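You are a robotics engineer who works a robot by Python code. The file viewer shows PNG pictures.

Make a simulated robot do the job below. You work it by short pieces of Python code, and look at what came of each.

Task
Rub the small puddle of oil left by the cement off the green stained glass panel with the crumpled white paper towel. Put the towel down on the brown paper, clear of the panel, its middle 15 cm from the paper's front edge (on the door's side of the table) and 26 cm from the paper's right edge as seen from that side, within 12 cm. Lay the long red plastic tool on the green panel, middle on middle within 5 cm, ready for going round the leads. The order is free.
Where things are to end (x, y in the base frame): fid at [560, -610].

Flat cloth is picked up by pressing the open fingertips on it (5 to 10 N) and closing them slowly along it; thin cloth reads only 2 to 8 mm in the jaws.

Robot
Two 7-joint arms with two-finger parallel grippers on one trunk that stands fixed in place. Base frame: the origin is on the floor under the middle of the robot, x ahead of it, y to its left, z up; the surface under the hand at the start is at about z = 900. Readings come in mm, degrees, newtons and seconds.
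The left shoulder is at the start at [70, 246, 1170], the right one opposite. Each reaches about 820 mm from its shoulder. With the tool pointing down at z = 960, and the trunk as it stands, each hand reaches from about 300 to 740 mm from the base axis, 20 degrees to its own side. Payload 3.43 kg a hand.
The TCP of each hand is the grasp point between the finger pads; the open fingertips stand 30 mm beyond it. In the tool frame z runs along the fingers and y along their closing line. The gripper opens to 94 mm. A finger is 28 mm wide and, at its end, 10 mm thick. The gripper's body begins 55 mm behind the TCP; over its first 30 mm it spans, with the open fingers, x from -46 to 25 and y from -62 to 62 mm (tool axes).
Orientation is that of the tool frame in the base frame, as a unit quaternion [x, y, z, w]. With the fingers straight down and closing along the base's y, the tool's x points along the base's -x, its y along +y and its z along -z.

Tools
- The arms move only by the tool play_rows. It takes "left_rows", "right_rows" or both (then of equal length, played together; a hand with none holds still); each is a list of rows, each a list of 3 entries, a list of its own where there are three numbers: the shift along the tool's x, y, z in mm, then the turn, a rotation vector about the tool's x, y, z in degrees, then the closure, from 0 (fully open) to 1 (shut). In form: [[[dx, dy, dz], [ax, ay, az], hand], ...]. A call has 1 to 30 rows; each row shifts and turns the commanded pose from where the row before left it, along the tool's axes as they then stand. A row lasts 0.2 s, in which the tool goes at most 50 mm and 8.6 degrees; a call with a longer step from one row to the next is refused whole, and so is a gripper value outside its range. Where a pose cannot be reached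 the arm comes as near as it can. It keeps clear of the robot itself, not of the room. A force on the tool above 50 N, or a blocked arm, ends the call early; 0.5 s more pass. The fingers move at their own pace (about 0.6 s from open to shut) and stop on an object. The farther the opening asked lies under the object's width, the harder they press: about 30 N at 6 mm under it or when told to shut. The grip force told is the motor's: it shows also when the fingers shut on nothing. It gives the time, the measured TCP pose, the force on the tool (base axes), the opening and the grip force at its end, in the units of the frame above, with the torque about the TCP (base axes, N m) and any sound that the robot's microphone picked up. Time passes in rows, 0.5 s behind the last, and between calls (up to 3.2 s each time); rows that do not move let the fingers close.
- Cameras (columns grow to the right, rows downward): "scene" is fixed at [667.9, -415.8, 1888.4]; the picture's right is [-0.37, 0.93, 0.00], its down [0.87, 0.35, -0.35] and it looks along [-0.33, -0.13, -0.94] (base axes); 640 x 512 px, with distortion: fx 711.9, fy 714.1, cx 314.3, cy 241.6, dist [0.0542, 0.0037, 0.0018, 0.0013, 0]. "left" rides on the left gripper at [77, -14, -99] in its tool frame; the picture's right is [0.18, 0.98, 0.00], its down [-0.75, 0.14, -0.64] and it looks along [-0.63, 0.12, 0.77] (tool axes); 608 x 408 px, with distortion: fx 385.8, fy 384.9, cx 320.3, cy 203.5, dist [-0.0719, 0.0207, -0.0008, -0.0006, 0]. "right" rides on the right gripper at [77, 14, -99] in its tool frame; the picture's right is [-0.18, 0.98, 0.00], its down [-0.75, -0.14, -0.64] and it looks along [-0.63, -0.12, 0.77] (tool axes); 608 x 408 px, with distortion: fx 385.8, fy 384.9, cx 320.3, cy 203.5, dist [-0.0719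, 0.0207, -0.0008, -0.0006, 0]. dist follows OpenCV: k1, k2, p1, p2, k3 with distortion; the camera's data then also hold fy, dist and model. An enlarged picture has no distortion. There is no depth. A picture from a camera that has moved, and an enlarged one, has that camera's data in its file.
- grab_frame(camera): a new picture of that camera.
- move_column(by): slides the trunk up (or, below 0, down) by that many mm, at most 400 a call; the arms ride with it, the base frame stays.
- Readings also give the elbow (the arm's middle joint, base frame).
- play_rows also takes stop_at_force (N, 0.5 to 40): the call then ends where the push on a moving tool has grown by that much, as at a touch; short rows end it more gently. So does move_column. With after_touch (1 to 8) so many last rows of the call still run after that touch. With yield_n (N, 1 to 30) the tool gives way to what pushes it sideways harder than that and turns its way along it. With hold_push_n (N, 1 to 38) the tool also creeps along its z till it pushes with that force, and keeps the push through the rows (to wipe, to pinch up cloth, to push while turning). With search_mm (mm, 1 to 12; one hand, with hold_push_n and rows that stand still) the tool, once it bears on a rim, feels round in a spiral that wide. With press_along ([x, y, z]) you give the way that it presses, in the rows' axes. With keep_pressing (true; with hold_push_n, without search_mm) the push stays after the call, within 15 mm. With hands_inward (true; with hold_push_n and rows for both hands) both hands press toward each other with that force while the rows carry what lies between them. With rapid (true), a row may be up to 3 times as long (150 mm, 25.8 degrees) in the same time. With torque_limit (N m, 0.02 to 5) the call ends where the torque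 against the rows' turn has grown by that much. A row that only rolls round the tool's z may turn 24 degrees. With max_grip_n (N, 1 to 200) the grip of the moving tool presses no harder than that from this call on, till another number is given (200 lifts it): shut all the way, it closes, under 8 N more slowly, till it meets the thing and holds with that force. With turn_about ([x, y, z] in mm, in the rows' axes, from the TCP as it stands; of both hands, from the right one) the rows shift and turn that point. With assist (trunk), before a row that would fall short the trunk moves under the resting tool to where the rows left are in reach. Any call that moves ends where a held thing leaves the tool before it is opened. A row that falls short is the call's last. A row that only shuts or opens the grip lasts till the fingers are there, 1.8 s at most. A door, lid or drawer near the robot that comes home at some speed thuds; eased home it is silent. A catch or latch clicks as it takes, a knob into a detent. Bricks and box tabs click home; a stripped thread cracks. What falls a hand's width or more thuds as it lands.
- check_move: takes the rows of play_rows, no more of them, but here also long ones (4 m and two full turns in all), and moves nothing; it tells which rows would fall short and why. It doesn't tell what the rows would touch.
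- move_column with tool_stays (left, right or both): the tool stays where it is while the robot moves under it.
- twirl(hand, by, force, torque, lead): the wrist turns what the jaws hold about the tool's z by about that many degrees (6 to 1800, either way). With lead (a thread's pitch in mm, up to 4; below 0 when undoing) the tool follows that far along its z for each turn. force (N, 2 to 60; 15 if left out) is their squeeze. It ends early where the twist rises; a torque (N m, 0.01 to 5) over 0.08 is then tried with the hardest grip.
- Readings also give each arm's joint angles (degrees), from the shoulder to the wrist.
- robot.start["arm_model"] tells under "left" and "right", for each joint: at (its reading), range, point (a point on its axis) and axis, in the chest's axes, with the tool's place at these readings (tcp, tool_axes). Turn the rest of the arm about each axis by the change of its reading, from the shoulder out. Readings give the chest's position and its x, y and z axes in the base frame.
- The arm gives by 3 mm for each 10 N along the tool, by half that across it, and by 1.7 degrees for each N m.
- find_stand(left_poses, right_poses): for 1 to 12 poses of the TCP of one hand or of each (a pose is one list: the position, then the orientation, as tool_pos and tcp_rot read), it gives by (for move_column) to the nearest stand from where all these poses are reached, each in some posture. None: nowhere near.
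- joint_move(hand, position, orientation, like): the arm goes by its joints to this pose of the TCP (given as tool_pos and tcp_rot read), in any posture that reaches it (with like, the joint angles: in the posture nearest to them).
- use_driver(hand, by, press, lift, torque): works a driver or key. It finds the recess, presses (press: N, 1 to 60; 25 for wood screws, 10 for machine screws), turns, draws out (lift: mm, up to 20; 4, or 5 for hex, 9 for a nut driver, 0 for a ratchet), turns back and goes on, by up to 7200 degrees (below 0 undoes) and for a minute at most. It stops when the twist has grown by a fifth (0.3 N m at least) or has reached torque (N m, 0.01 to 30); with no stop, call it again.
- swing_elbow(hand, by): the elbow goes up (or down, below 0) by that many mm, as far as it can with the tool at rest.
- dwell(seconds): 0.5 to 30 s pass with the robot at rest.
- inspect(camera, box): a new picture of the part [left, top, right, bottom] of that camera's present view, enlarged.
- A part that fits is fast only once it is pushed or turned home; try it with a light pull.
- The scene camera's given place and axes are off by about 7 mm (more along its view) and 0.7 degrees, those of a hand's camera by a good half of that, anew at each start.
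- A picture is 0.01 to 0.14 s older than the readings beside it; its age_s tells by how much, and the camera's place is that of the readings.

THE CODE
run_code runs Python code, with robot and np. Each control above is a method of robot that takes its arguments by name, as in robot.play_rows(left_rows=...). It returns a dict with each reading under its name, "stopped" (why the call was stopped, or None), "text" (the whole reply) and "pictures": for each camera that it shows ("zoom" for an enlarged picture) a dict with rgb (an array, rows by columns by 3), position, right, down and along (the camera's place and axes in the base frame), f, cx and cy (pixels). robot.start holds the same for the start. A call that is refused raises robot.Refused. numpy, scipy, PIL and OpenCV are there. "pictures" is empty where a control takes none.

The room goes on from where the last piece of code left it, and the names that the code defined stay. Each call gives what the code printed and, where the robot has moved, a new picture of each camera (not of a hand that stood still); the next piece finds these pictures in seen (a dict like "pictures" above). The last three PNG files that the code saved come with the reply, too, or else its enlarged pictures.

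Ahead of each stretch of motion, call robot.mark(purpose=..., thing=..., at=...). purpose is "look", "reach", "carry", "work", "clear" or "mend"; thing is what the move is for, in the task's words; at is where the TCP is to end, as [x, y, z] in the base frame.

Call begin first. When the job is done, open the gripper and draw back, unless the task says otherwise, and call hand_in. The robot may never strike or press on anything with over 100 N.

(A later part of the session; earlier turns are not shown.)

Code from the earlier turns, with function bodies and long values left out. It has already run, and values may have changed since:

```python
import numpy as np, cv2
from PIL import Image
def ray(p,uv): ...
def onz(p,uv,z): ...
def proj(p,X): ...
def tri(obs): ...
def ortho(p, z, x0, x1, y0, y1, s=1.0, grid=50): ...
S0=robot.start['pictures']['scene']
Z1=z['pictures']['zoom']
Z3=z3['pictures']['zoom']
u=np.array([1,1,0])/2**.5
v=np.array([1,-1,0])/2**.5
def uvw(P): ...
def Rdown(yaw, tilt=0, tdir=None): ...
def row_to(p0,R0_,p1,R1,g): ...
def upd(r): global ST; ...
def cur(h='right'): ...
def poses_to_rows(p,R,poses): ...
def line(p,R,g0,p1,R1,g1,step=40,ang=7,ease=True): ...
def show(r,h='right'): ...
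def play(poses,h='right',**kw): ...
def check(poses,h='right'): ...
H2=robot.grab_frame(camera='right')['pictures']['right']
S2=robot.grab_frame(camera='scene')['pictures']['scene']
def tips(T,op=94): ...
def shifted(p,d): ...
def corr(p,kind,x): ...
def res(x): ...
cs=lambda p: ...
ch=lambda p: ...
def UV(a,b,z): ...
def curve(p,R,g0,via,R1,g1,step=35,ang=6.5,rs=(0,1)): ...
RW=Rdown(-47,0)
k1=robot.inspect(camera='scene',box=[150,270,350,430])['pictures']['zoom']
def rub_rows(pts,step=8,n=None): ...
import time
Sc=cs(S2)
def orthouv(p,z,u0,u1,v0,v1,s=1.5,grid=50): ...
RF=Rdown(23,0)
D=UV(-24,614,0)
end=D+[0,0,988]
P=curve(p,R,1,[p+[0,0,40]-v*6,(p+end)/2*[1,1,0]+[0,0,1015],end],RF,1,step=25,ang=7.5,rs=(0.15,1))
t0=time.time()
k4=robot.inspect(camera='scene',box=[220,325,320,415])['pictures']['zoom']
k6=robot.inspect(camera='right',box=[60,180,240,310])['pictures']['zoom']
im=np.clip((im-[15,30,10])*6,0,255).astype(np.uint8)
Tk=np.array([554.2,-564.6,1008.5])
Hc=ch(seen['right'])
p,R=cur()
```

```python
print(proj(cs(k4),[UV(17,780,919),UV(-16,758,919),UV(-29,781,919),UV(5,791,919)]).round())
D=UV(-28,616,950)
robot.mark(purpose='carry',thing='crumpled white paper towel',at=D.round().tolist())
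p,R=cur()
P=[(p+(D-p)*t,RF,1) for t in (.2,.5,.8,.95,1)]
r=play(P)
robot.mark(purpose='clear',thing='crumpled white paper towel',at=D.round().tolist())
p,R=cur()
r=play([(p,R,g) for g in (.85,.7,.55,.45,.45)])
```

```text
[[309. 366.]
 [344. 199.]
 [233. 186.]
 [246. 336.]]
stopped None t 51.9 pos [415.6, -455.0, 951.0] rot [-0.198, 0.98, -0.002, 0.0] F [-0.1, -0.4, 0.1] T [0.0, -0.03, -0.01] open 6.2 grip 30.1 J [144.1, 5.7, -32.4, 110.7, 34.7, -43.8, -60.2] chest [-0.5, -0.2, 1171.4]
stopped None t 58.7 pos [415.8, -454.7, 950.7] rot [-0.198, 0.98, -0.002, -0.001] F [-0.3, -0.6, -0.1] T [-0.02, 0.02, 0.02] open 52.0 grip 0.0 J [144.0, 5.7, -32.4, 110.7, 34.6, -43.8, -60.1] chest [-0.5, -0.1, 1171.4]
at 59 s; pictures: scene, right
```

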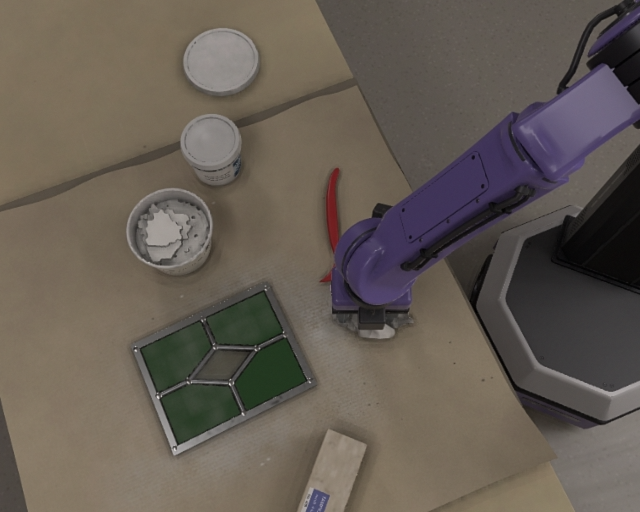

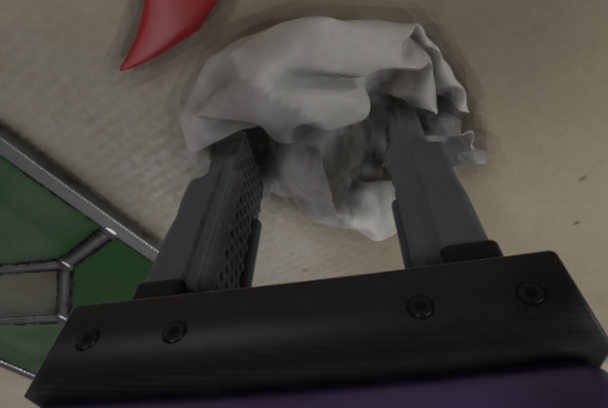

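```python
fr=[robot.inspect(camera='scene',box=[220,325,320,415])['pictures']['zoom'] for _ in range(6)]
av=np.mean([f['rgb'].astype(float) for f in fr],0)
av=cv2.GaussianBlur(av,(0,0),3)
med=np.median(av[180:400,200:420].reshape(-1,3),0);print(med)
im=np.clip((av-med)*25+128,0,255).astype(np.uint8)
Image.fromarray(im).save('o1.png')
# the same part of the start picture
Hm=cv2.getPerspectiveTransform(np.float32(proj(Z1,[UV(30,730,920),UV(-50,730,920),UV(-50,830,920),UV(30,830,920)])),np.float32(proj(k4,[UV(30,730,920),UV(-50,730,920),UV(-50,830,920),UV(30,830,920)])))
st=cv2.warpPerspective(Z1['rgb'],Hm,(640,512)).astype(float)
Image.fromarray(np.clip((cv2.GaussianBlur(st,(0,0),2)-med)*5+100,0,255).astype(np.uint8)).save('o2.png')
print(av[200,350]-med,av[225,362]-med,av[260,300]-med,st[260,300]-med,st[300,420]-med)
```

```text
[34.5550533  55.30811266 31.98454713]
[ 0.01136201 -0.05805833  0.00447232] [ 0.03786422  0.04856697 -0.01942255] [0.03484248 0.00289241 0.0081753 ] [12.4449467   0.69188734  6.01545287] [11.4449467   6.69188734 10.01545287]
at 59 s; pictures: o1.png, o2.png
```

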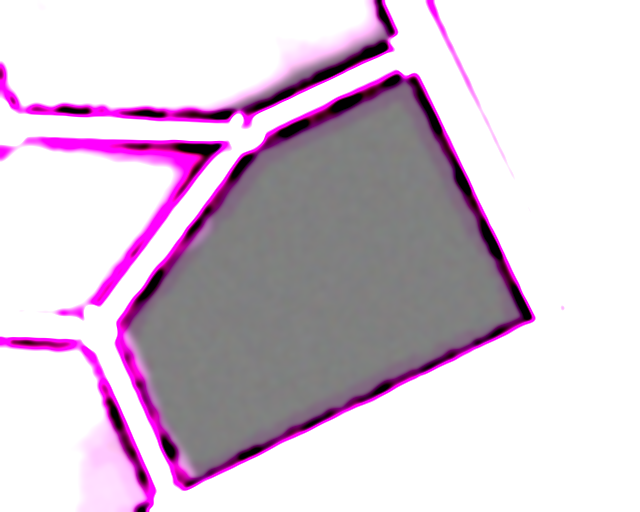

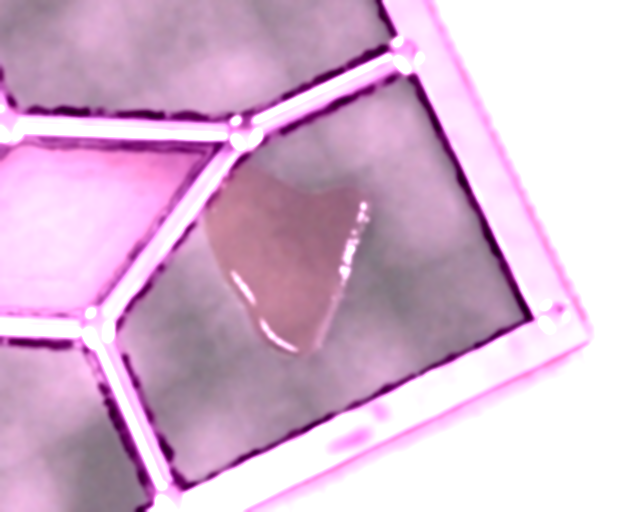

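```python
def redpts(p,z):
    im=p['rgb'].astype(int);m=((im[...,0]>im[...,1]*1.7)&(im[...,0]>55)).astype(np.uint8)
    n,lab,stt,_=cv2.connectedComponentsWithStats(m);k=1+np.argmax(stt[1:,4]);yy,xx=np.nonzero(lab==k)
    P=onz(p,np.stack([xx,yy],1),z);return np.stack([P@u,P@v],1)
F=redpts(cs(Z3),921)
c=F.mean(0);w,V=np.linalg.eigh(np.cov(F.T));ax=V[:,1]*np.sign(V[0,1]);nx=np.array([-ax[1],ax[0]])
s=(F-c)@ax;t=(F-c)@nx
print('centroid',c,'axis',ax,np.degrees(np.arctan2(ax[1],ax[0])),'s',s.min(),s.max(),'t',t.min(),t.max())
for s0 in range(-80,70,10):
    m=abs(s-s0)<1.5
    if m.any(): print(s0,(t[m].min()+t[m].max())/2,t[m].max()-t[m].min(),(c+ax*s0+nx*(t[m].min()+t[m].max())/2).round(1))
p,R=cur()
end=UV(-163,609,1000)
robot.mark(purpose='reach',thing='long red plastic tool',at=UV(-163,609,947).round().tolist())
RF2=Rdown(28,0)
P=curve(p,R,.45,[p+[0,0,42],(p+end)/2*[1,1,0]+[0,0,1015],end],RF2,.45,step=25,rs=(.3,1))
print(len(P),check(P))
r=play(P)
```

```text
centroid [-151.12035976  610.22922867] axis [0.94269596 0.33365301] 19.490649108435093 s -102.10992930941751 72.52229669640353 t -24.432062400086494 26.936748553331444
-80 -1.7496650589481935 11.389874626079408 [-226.   581.9]
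-70 0.4147910706149749 11.779242758938647 [-217.2  587.3]
-60 1.9559946119554192 13.444815322723594 [-208.3  592.1]
-50 2.180311841293341 14.25183948740418 [-199.   595.6]
-40 2.4179931593873563 15.08328009038621 [-189.6  599.2]
-30 2.5964245652959375 15.73021387384685 [-180.3  602.7]
-20 2.832575373705907 15.648139984093628 [-170.9  606.2]
-10 2.6346212430133438 15.162141575478806 [-161.4  609.4]
0 2.37098581235132 14.464177411512466 [-151.9  612.5]
10 1.9842770240305567 13.727744508330469 [-142.4  615.4]
20 0.7792099961339334 12.435173215441619 [-132.5  617.6]
30 -1.1848382324576634 11.975536768141453 [-122.4  619.1]
40 -4.830259550460605 14.79063196784887 [-111.8  619. ]
50 -8.872073384916325 31.119978030340338 [-101.   618.5]
60 -1.1689021159269402 30.218118199671856 [-94.2 629.1]
9 every row is in reach
stopped None t 61.2 pos [317.1, -547.1, 999.3] rot [-0.244, 0.97, -0.002, 0.001] F [-0.6, -0.3, 0.3] T [0.01, -0.02, -0.02] open 52.0 grip 0.1 J [157.7, 13.2, -50.6, 114.7, 26.6, -48.6, -77.1] chest [-0.4, 0.1, 1170.9]
at 61 s; pictures: scene, right
```

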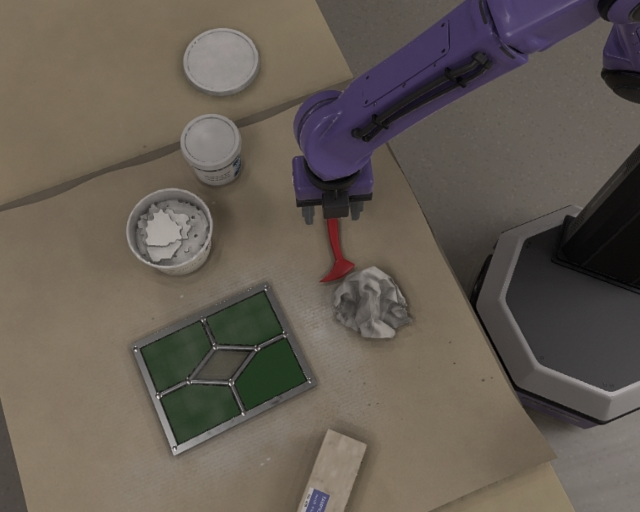

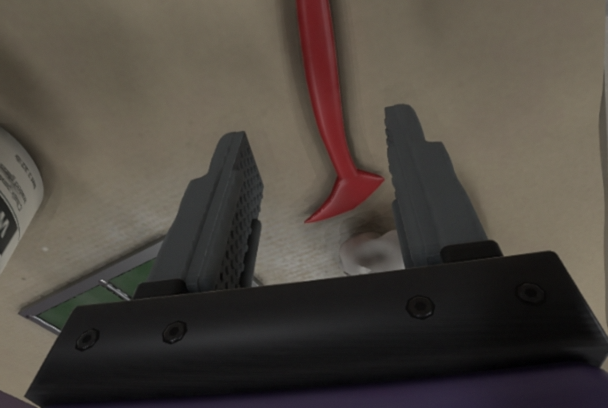

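```python
H5=seen['right'];S5=seen['scene']
m1=robot.inspect(camera='scene',box=[290,235,440,355])['pictures']['zoom']
m2=robot.inspect(camera='right',box=[160,0,500,230])['pictures']['zoom']
Image.fromarray(orthouv(cs(m1),928,-150,80,520,720,3.5,25)).save('o1.png')
Image.fromarray(orthouv(ch(m2),920,-230,-60,560,680,5,20)).save('o2.png')
print('tip',uvw(tri([(cs(Z3),(250,451)),(ch(H5),(305,222))])[0]),'corner',uvw(tri([(cs(Z3),(371,393)),(ch(H5),(384,180))])[0]))
F2=redpts(ch(m2),920);s2=(F2-c)@ax;t2_=(F2-c)@nx
for s0 in range(-30,70,10):
    m=abs(s2-s0)<1.5
    if m.any(): print(s0,((t2_[m].min()+t2_[m].max())/2).round(1),(t2_[m].max()-t2_[m].min()).round(1))
im=m1['rgb'].astype(int);mk=((abs(im[...,0]-im[...,2])<17)&(im.sum(2)>150)).astype(np.uint8)
mk=cv2.morphologyEx(mk,cv2.MORPH_OPEN,np.ones((7,7)));n,lab,stt,_=cv2.connectedComponentsWithStats(mk);k=lab[280,350];yy,xx=np.nonzero(lab==k)
TW=uvw(onz(cs(m1),np.stack([xx,yy],1),928));print(TW.mean(0),TW.min(0),TW.max(0))
```

```text
tip [[-92. 660. 920.]] corner [[-97. 604. 916.]]
-30 3.5 15.3
-20 3.6 15.4
-10 3.6 14.7
0 3.3 14.0
10 2.8 13.2
20 1.5 11.8
30 -0.7 11.8
40 -7.5 22.6
50 -6.6 29.9
60 1.8 28.5
[-34.66477302 611.39123962 928.        ] [-86. 561. 928.] [ 19. 677. 928.]
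at 61 s; pictures: o1.png, o2.png
```

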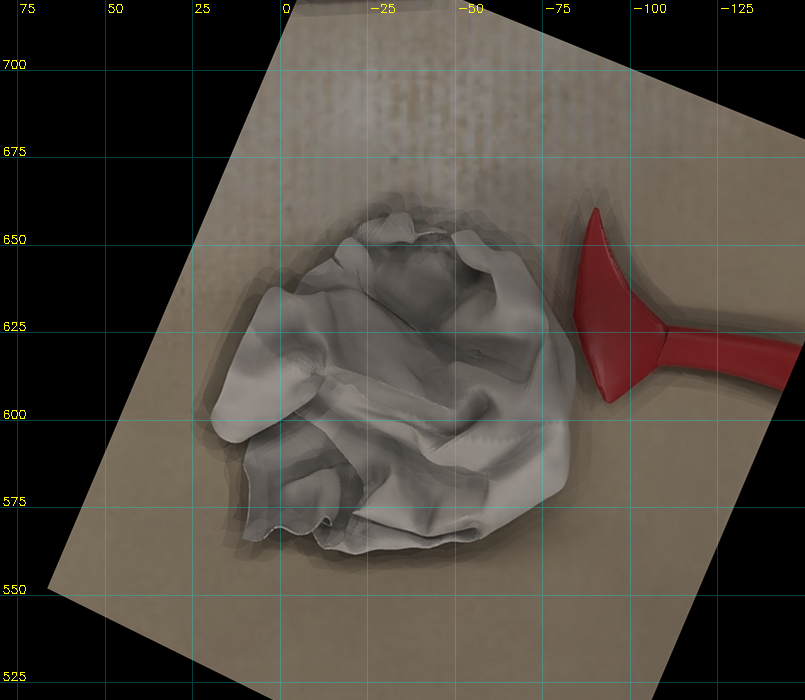

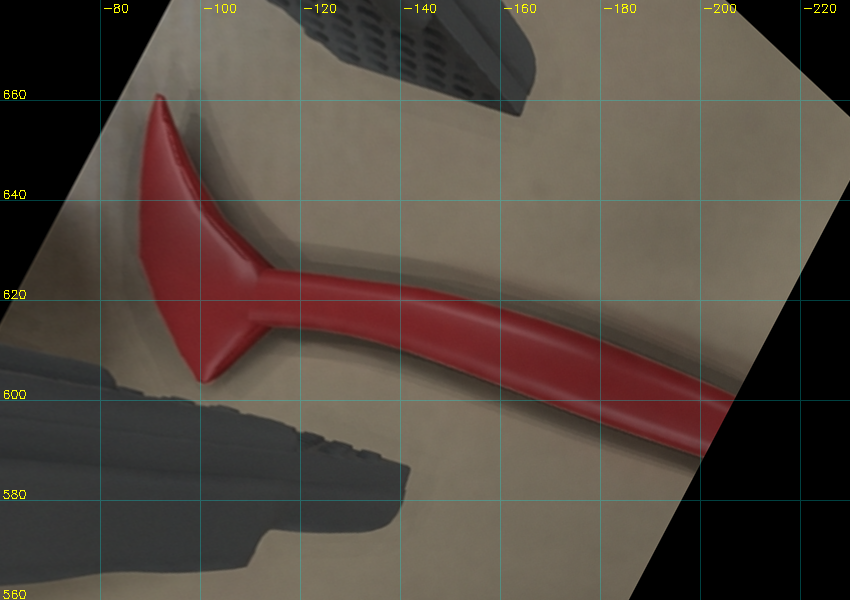

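```python
GF=UV(-160,610.5,0);RF3=Rdown(27,0)
robot.mark(purpose='reach',thing='long red plastic tool',at=(GF+[0,0,946]).round().tolist())
p,R=cur()
r=play(line(p,R,.45,GF+[0,0,956],RF3,.6,step=18))
p,R=cur()
P=line(p,R,.6,GF+[0,0,938],RF3,.6,step=2,ease=False)
P=P+[(P[-1][0]+[0,0,1.0],RF3,.6)]
r=play(P,stop_at_force=3,after_touch=1)
print(uvw(cur()[0]))
```

```text
stopped None t 62.8 pos [317.3, -544.8, 956.9] rot [-0.234, 0.972, 0.001, 0.0] F [0.8, 0.3, 1.0] T [0.03, 0.01, 0.02] open 37.2 grip 0.0 J [153.3, 17.8, -47.9, 114.7, 25.8, -41.4, -78.5] chest [-0.5, -0.1, 1170.9]
stopped None t 65.4 pos [318.5, -545.4, 945.1] rot [-0.234, 0.972, 0.001, 0.0] F [0.0, -0.1, -0.8] T [-0.01, -0.03, 0.01] open 37.2 grip 0.1 J [152.0, 19.3, -47.1, 114.3, 25.3, -39.5, -79.1] chest [-0.6, -0.2, 1170.9]
[[-160.  611.  945.]]
at 65 s; pictures: scene, right
```

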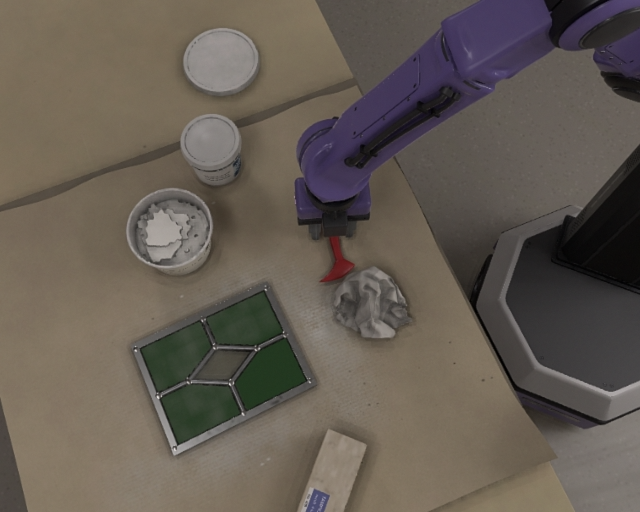

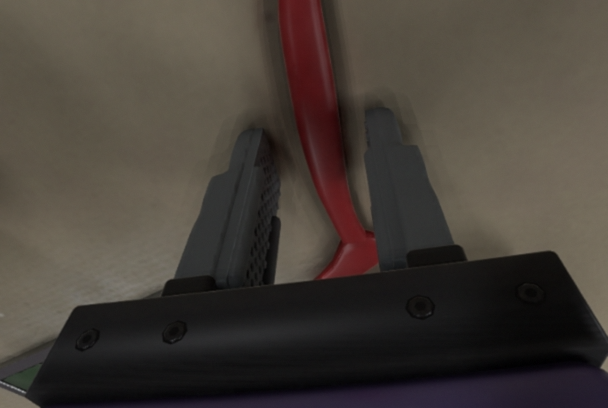

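```python
p,R=cur()
r=play([(p,R,.8),(p,R,1),(p,R,1)],max_grip_n=18)
```

```text
stopped None t 67.7 pos [318.5, -545.6, 945.4] rot [-0.234, 0.972, 0.001, 0.0] F [0.1, 0.5, 0.1] T [-0.02, 0.02, -0.01] open 14.9 grip 17.8 J [152.0, 19.3, -47.1, 114.2, 25.3, -39.6, -79.0] chest [-0.5, -0.2, 1170.9]
at 68 s; pictures: scene, right
```

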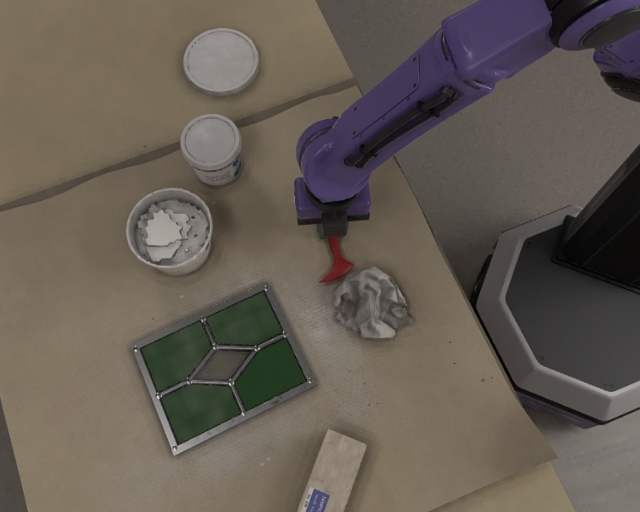

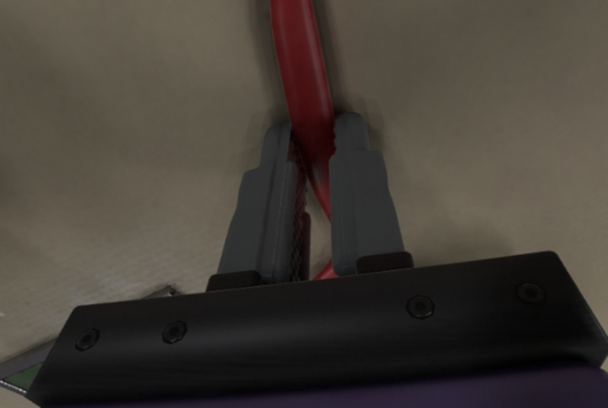

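```python
RP=Rdown(-20,0);PC=np.array([558,-608,0.])
p,R=cur()
end=PC+[0,0,966]
P=curve(p,R,1,[p+[0,0,45]-u*5,UV(-110,715,1012),PC+[0,0,992]-v*10-u*6,end],RP,1,step=28,rs=(.15,.9))
txt=check(P+line(end,RP,1,PC+[0,0,948],RP,1,step=6,ease=False));print(len(P),txt)
if 'every row' in txt:
    robot.mark(purpose='carry',thing='long red plastic tool',at=(PC+[0,0,953]).tolist())
    r=play(P)
    n1=robot.inspect(camera='scene',box=[120,270,350,470])
```

```text
13 every row is in reach
stopped None t 71.5 pos [557.8, -608.4, 965.9] rot [0.173, 0.985, -0.001, 0.0] F [0.5, 0.2, 0.0] T [-0.07, -0.01, 0.03] open 14.8 grip 17.6 J [110.5, 26.7, -33.1, 39.7, 48.1, -84.9, 0.7] chest [-0.7, -0.0, 1171.2]
at 72 s; pictures: scene, right, 077_zoom.png
```

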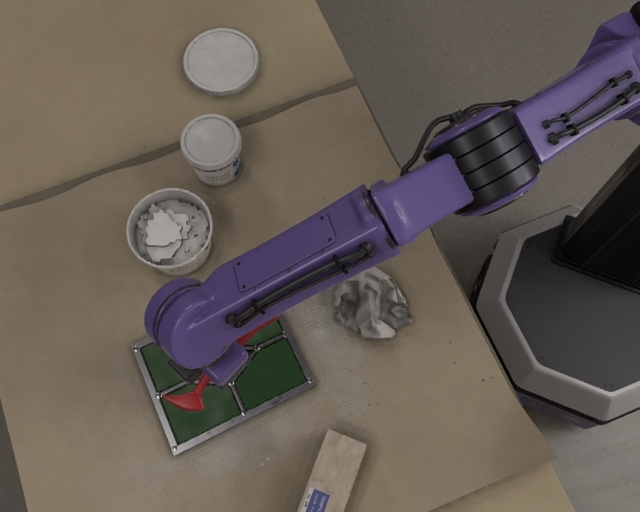

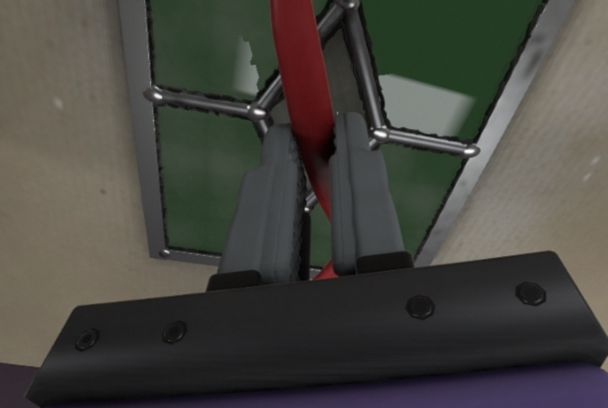

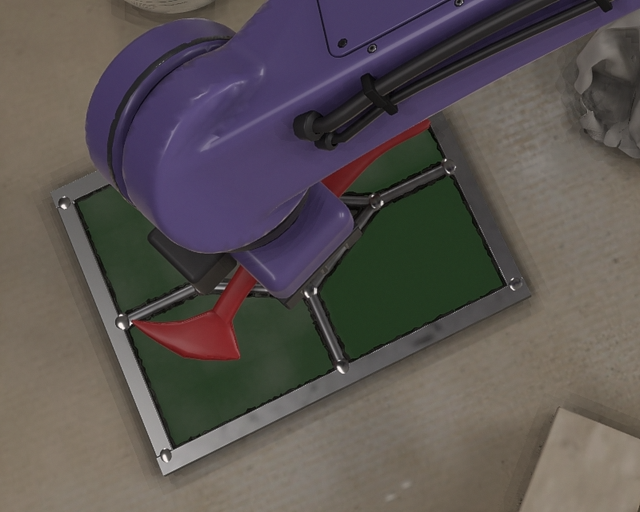

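```python
p,R=cur()
r=play(line(p,R,1,PC+[0,0,948],RP,1,step=2,ease=False),stop_at_force=2)
```

```text
stopped stopped in row 9 (right hand): the force on the tool changed by as much as was asked; the commanded pose now lies on the row's line, as far along as the tool got t 74.0 pos [558.9, -607.1, 950.6] rot [0.177, 0.984, -0.001, -0.001] F [0.5, 0.1, 1.6] T [0.0, -0.02, -0.03] open 14.8 grip 17.8 J [108.9, 26.8, -32.4, 39.6, 48.0, -83.4, 0.5] chest [-0.7, -0.0, 1171.1]
at 74 s; pictures: scene, right
```

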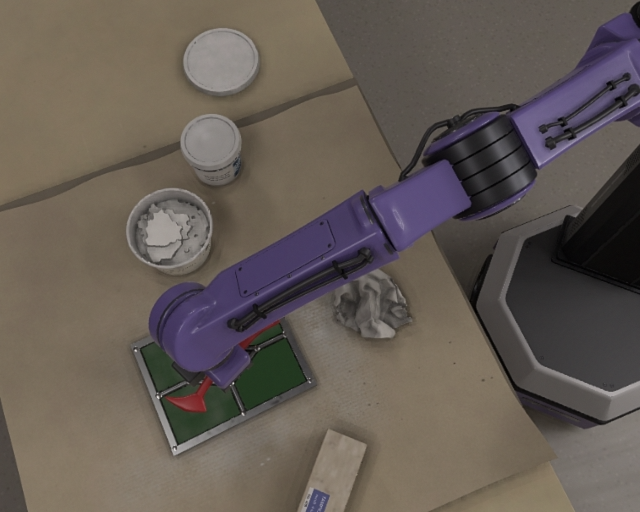

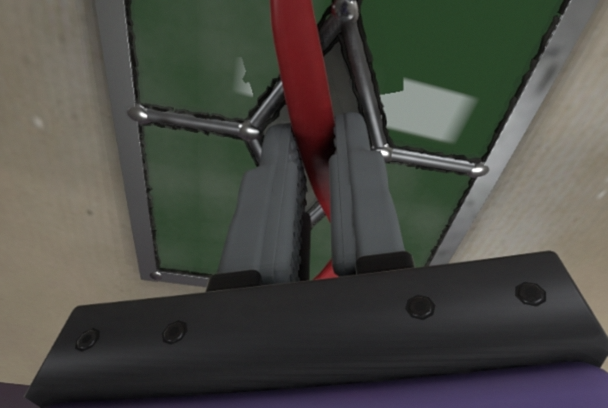

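```python
p,R=cur()
end=np.array([375,-470,1170.])
robot.mark(purpose='clear',thing='long red plastic tool',at=end.tolist())
P=[(p+[0,0,.7],R,.8),(p+[0,0,2],R,.74),(p+[0,0,3],R,.7),(p+[0,0,6],R,.7)]
Q=curve(p+[0,0,6],R,.7,[p+[0,0,55]-v*8,p+[-70,55,150],end],R,0,step=40)
Q=[(a_,b_,.7 if i<2 else g) for i,(a_,b_,g) in enumerate(Q)]
print(len(P+Q),check(P+Q))
r=play(P+Q)
f1=robot.inspect(camera='scene',box=[110,235,440,475])['pictures']['zoom']
f2=robot.inspect(camera='right',box=[200,60,460,260])['pictures']['zoom']
```

```text
14 every row is in reach
stopped None t 77.6 pos [373.5, -470.9, 1169.8] rot [0.177, 0.984, 0.001, -0.001] F [-0.1, -0.5, 0.0] T [0.0, 0.01, 0.02] open 93.3 grip 0.1 J [163.7, -10.1, -48.3, 106.5, 44.2, -84.3, -8.2] chest [-0.8, 1.3, 1170.6]
at 78 s; pictures: scene, right, 083_zoom.png, 084_zoom.png
```

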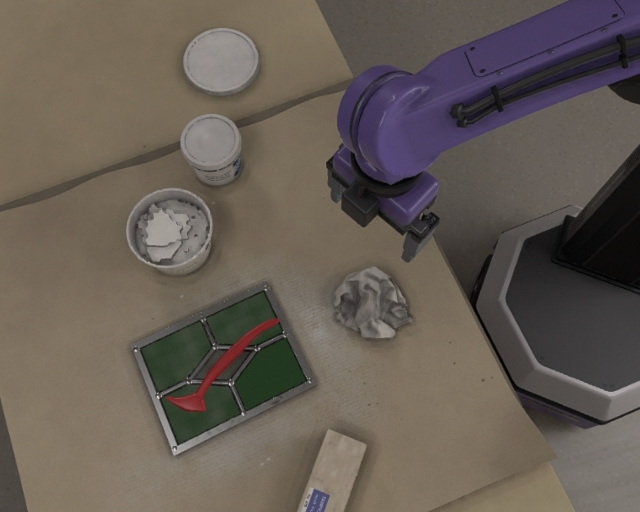

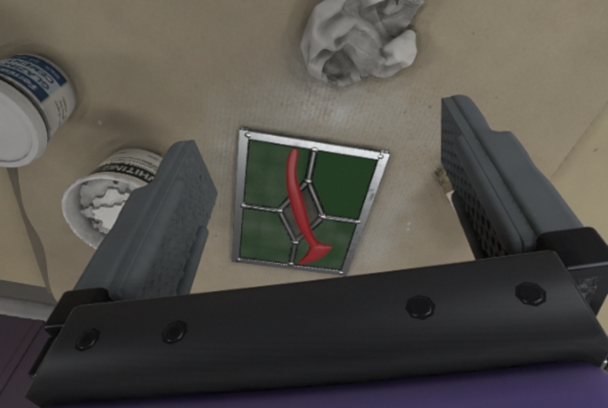

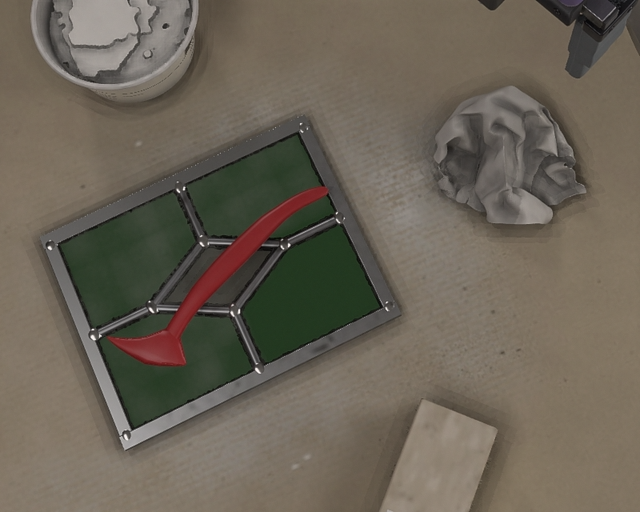

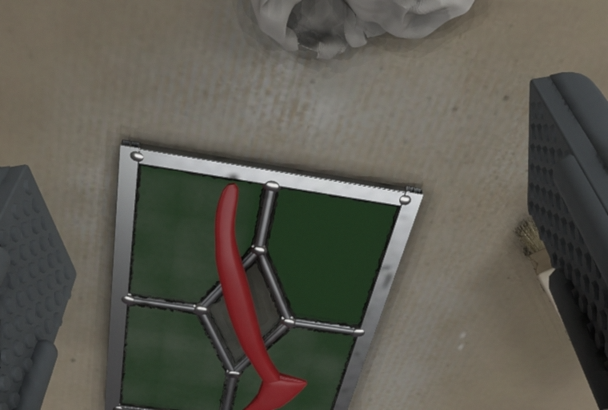

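```python
Ff=redpts(cs(f1),925);cf=Ff.mean(0);bb=(Ff.min(0)+Ff.max(0))/2
cor=onz(cs(f1),[(303,126),(389,306),(126,436),(51,245)],922.7)
print('fid centroid',UV(*cf,0).round(),'box middle',UV(*bb,0).round(),'panel middle',cor.mean(0).round(),cor.round(1))
tw=uvw(onz(cs(f1),[(434,160),(586,190),(513,86),(520,224)],928));print(tw,tw.mean(0))
print('towel from front edge',tw.mean(0)[1]-478,'from right edge',tw.mean(0)[0]+365,'off',np.hypot(tw.mean(0)[1]-628,tw.mean(0)[0]+105))
```

```text
fid centroid [ 564. -609.    0.] box middle [ 560. -600.    0.] panel middle [ 557. -609.  923.] [[ 436.3 -596.8  922.7]
 [ 532.  -491.   922.7]
 [ 677.3 -620.6  922.7]
 [ 581.4 -725.6  922.7]]
[[-52. 655. 928.]
 [  9. 565. 928.]
 [-81. 581. 928.]
 [ 13. 618. 928.]] [-27.75 604.75 928.  ]
towel from front edge 126.75 from right edge 337.25 off 80.67295085714913
at 78 s; pictures: none, as the robot has not moved
```

Request:
hand_in()

```text
Handed in.
```

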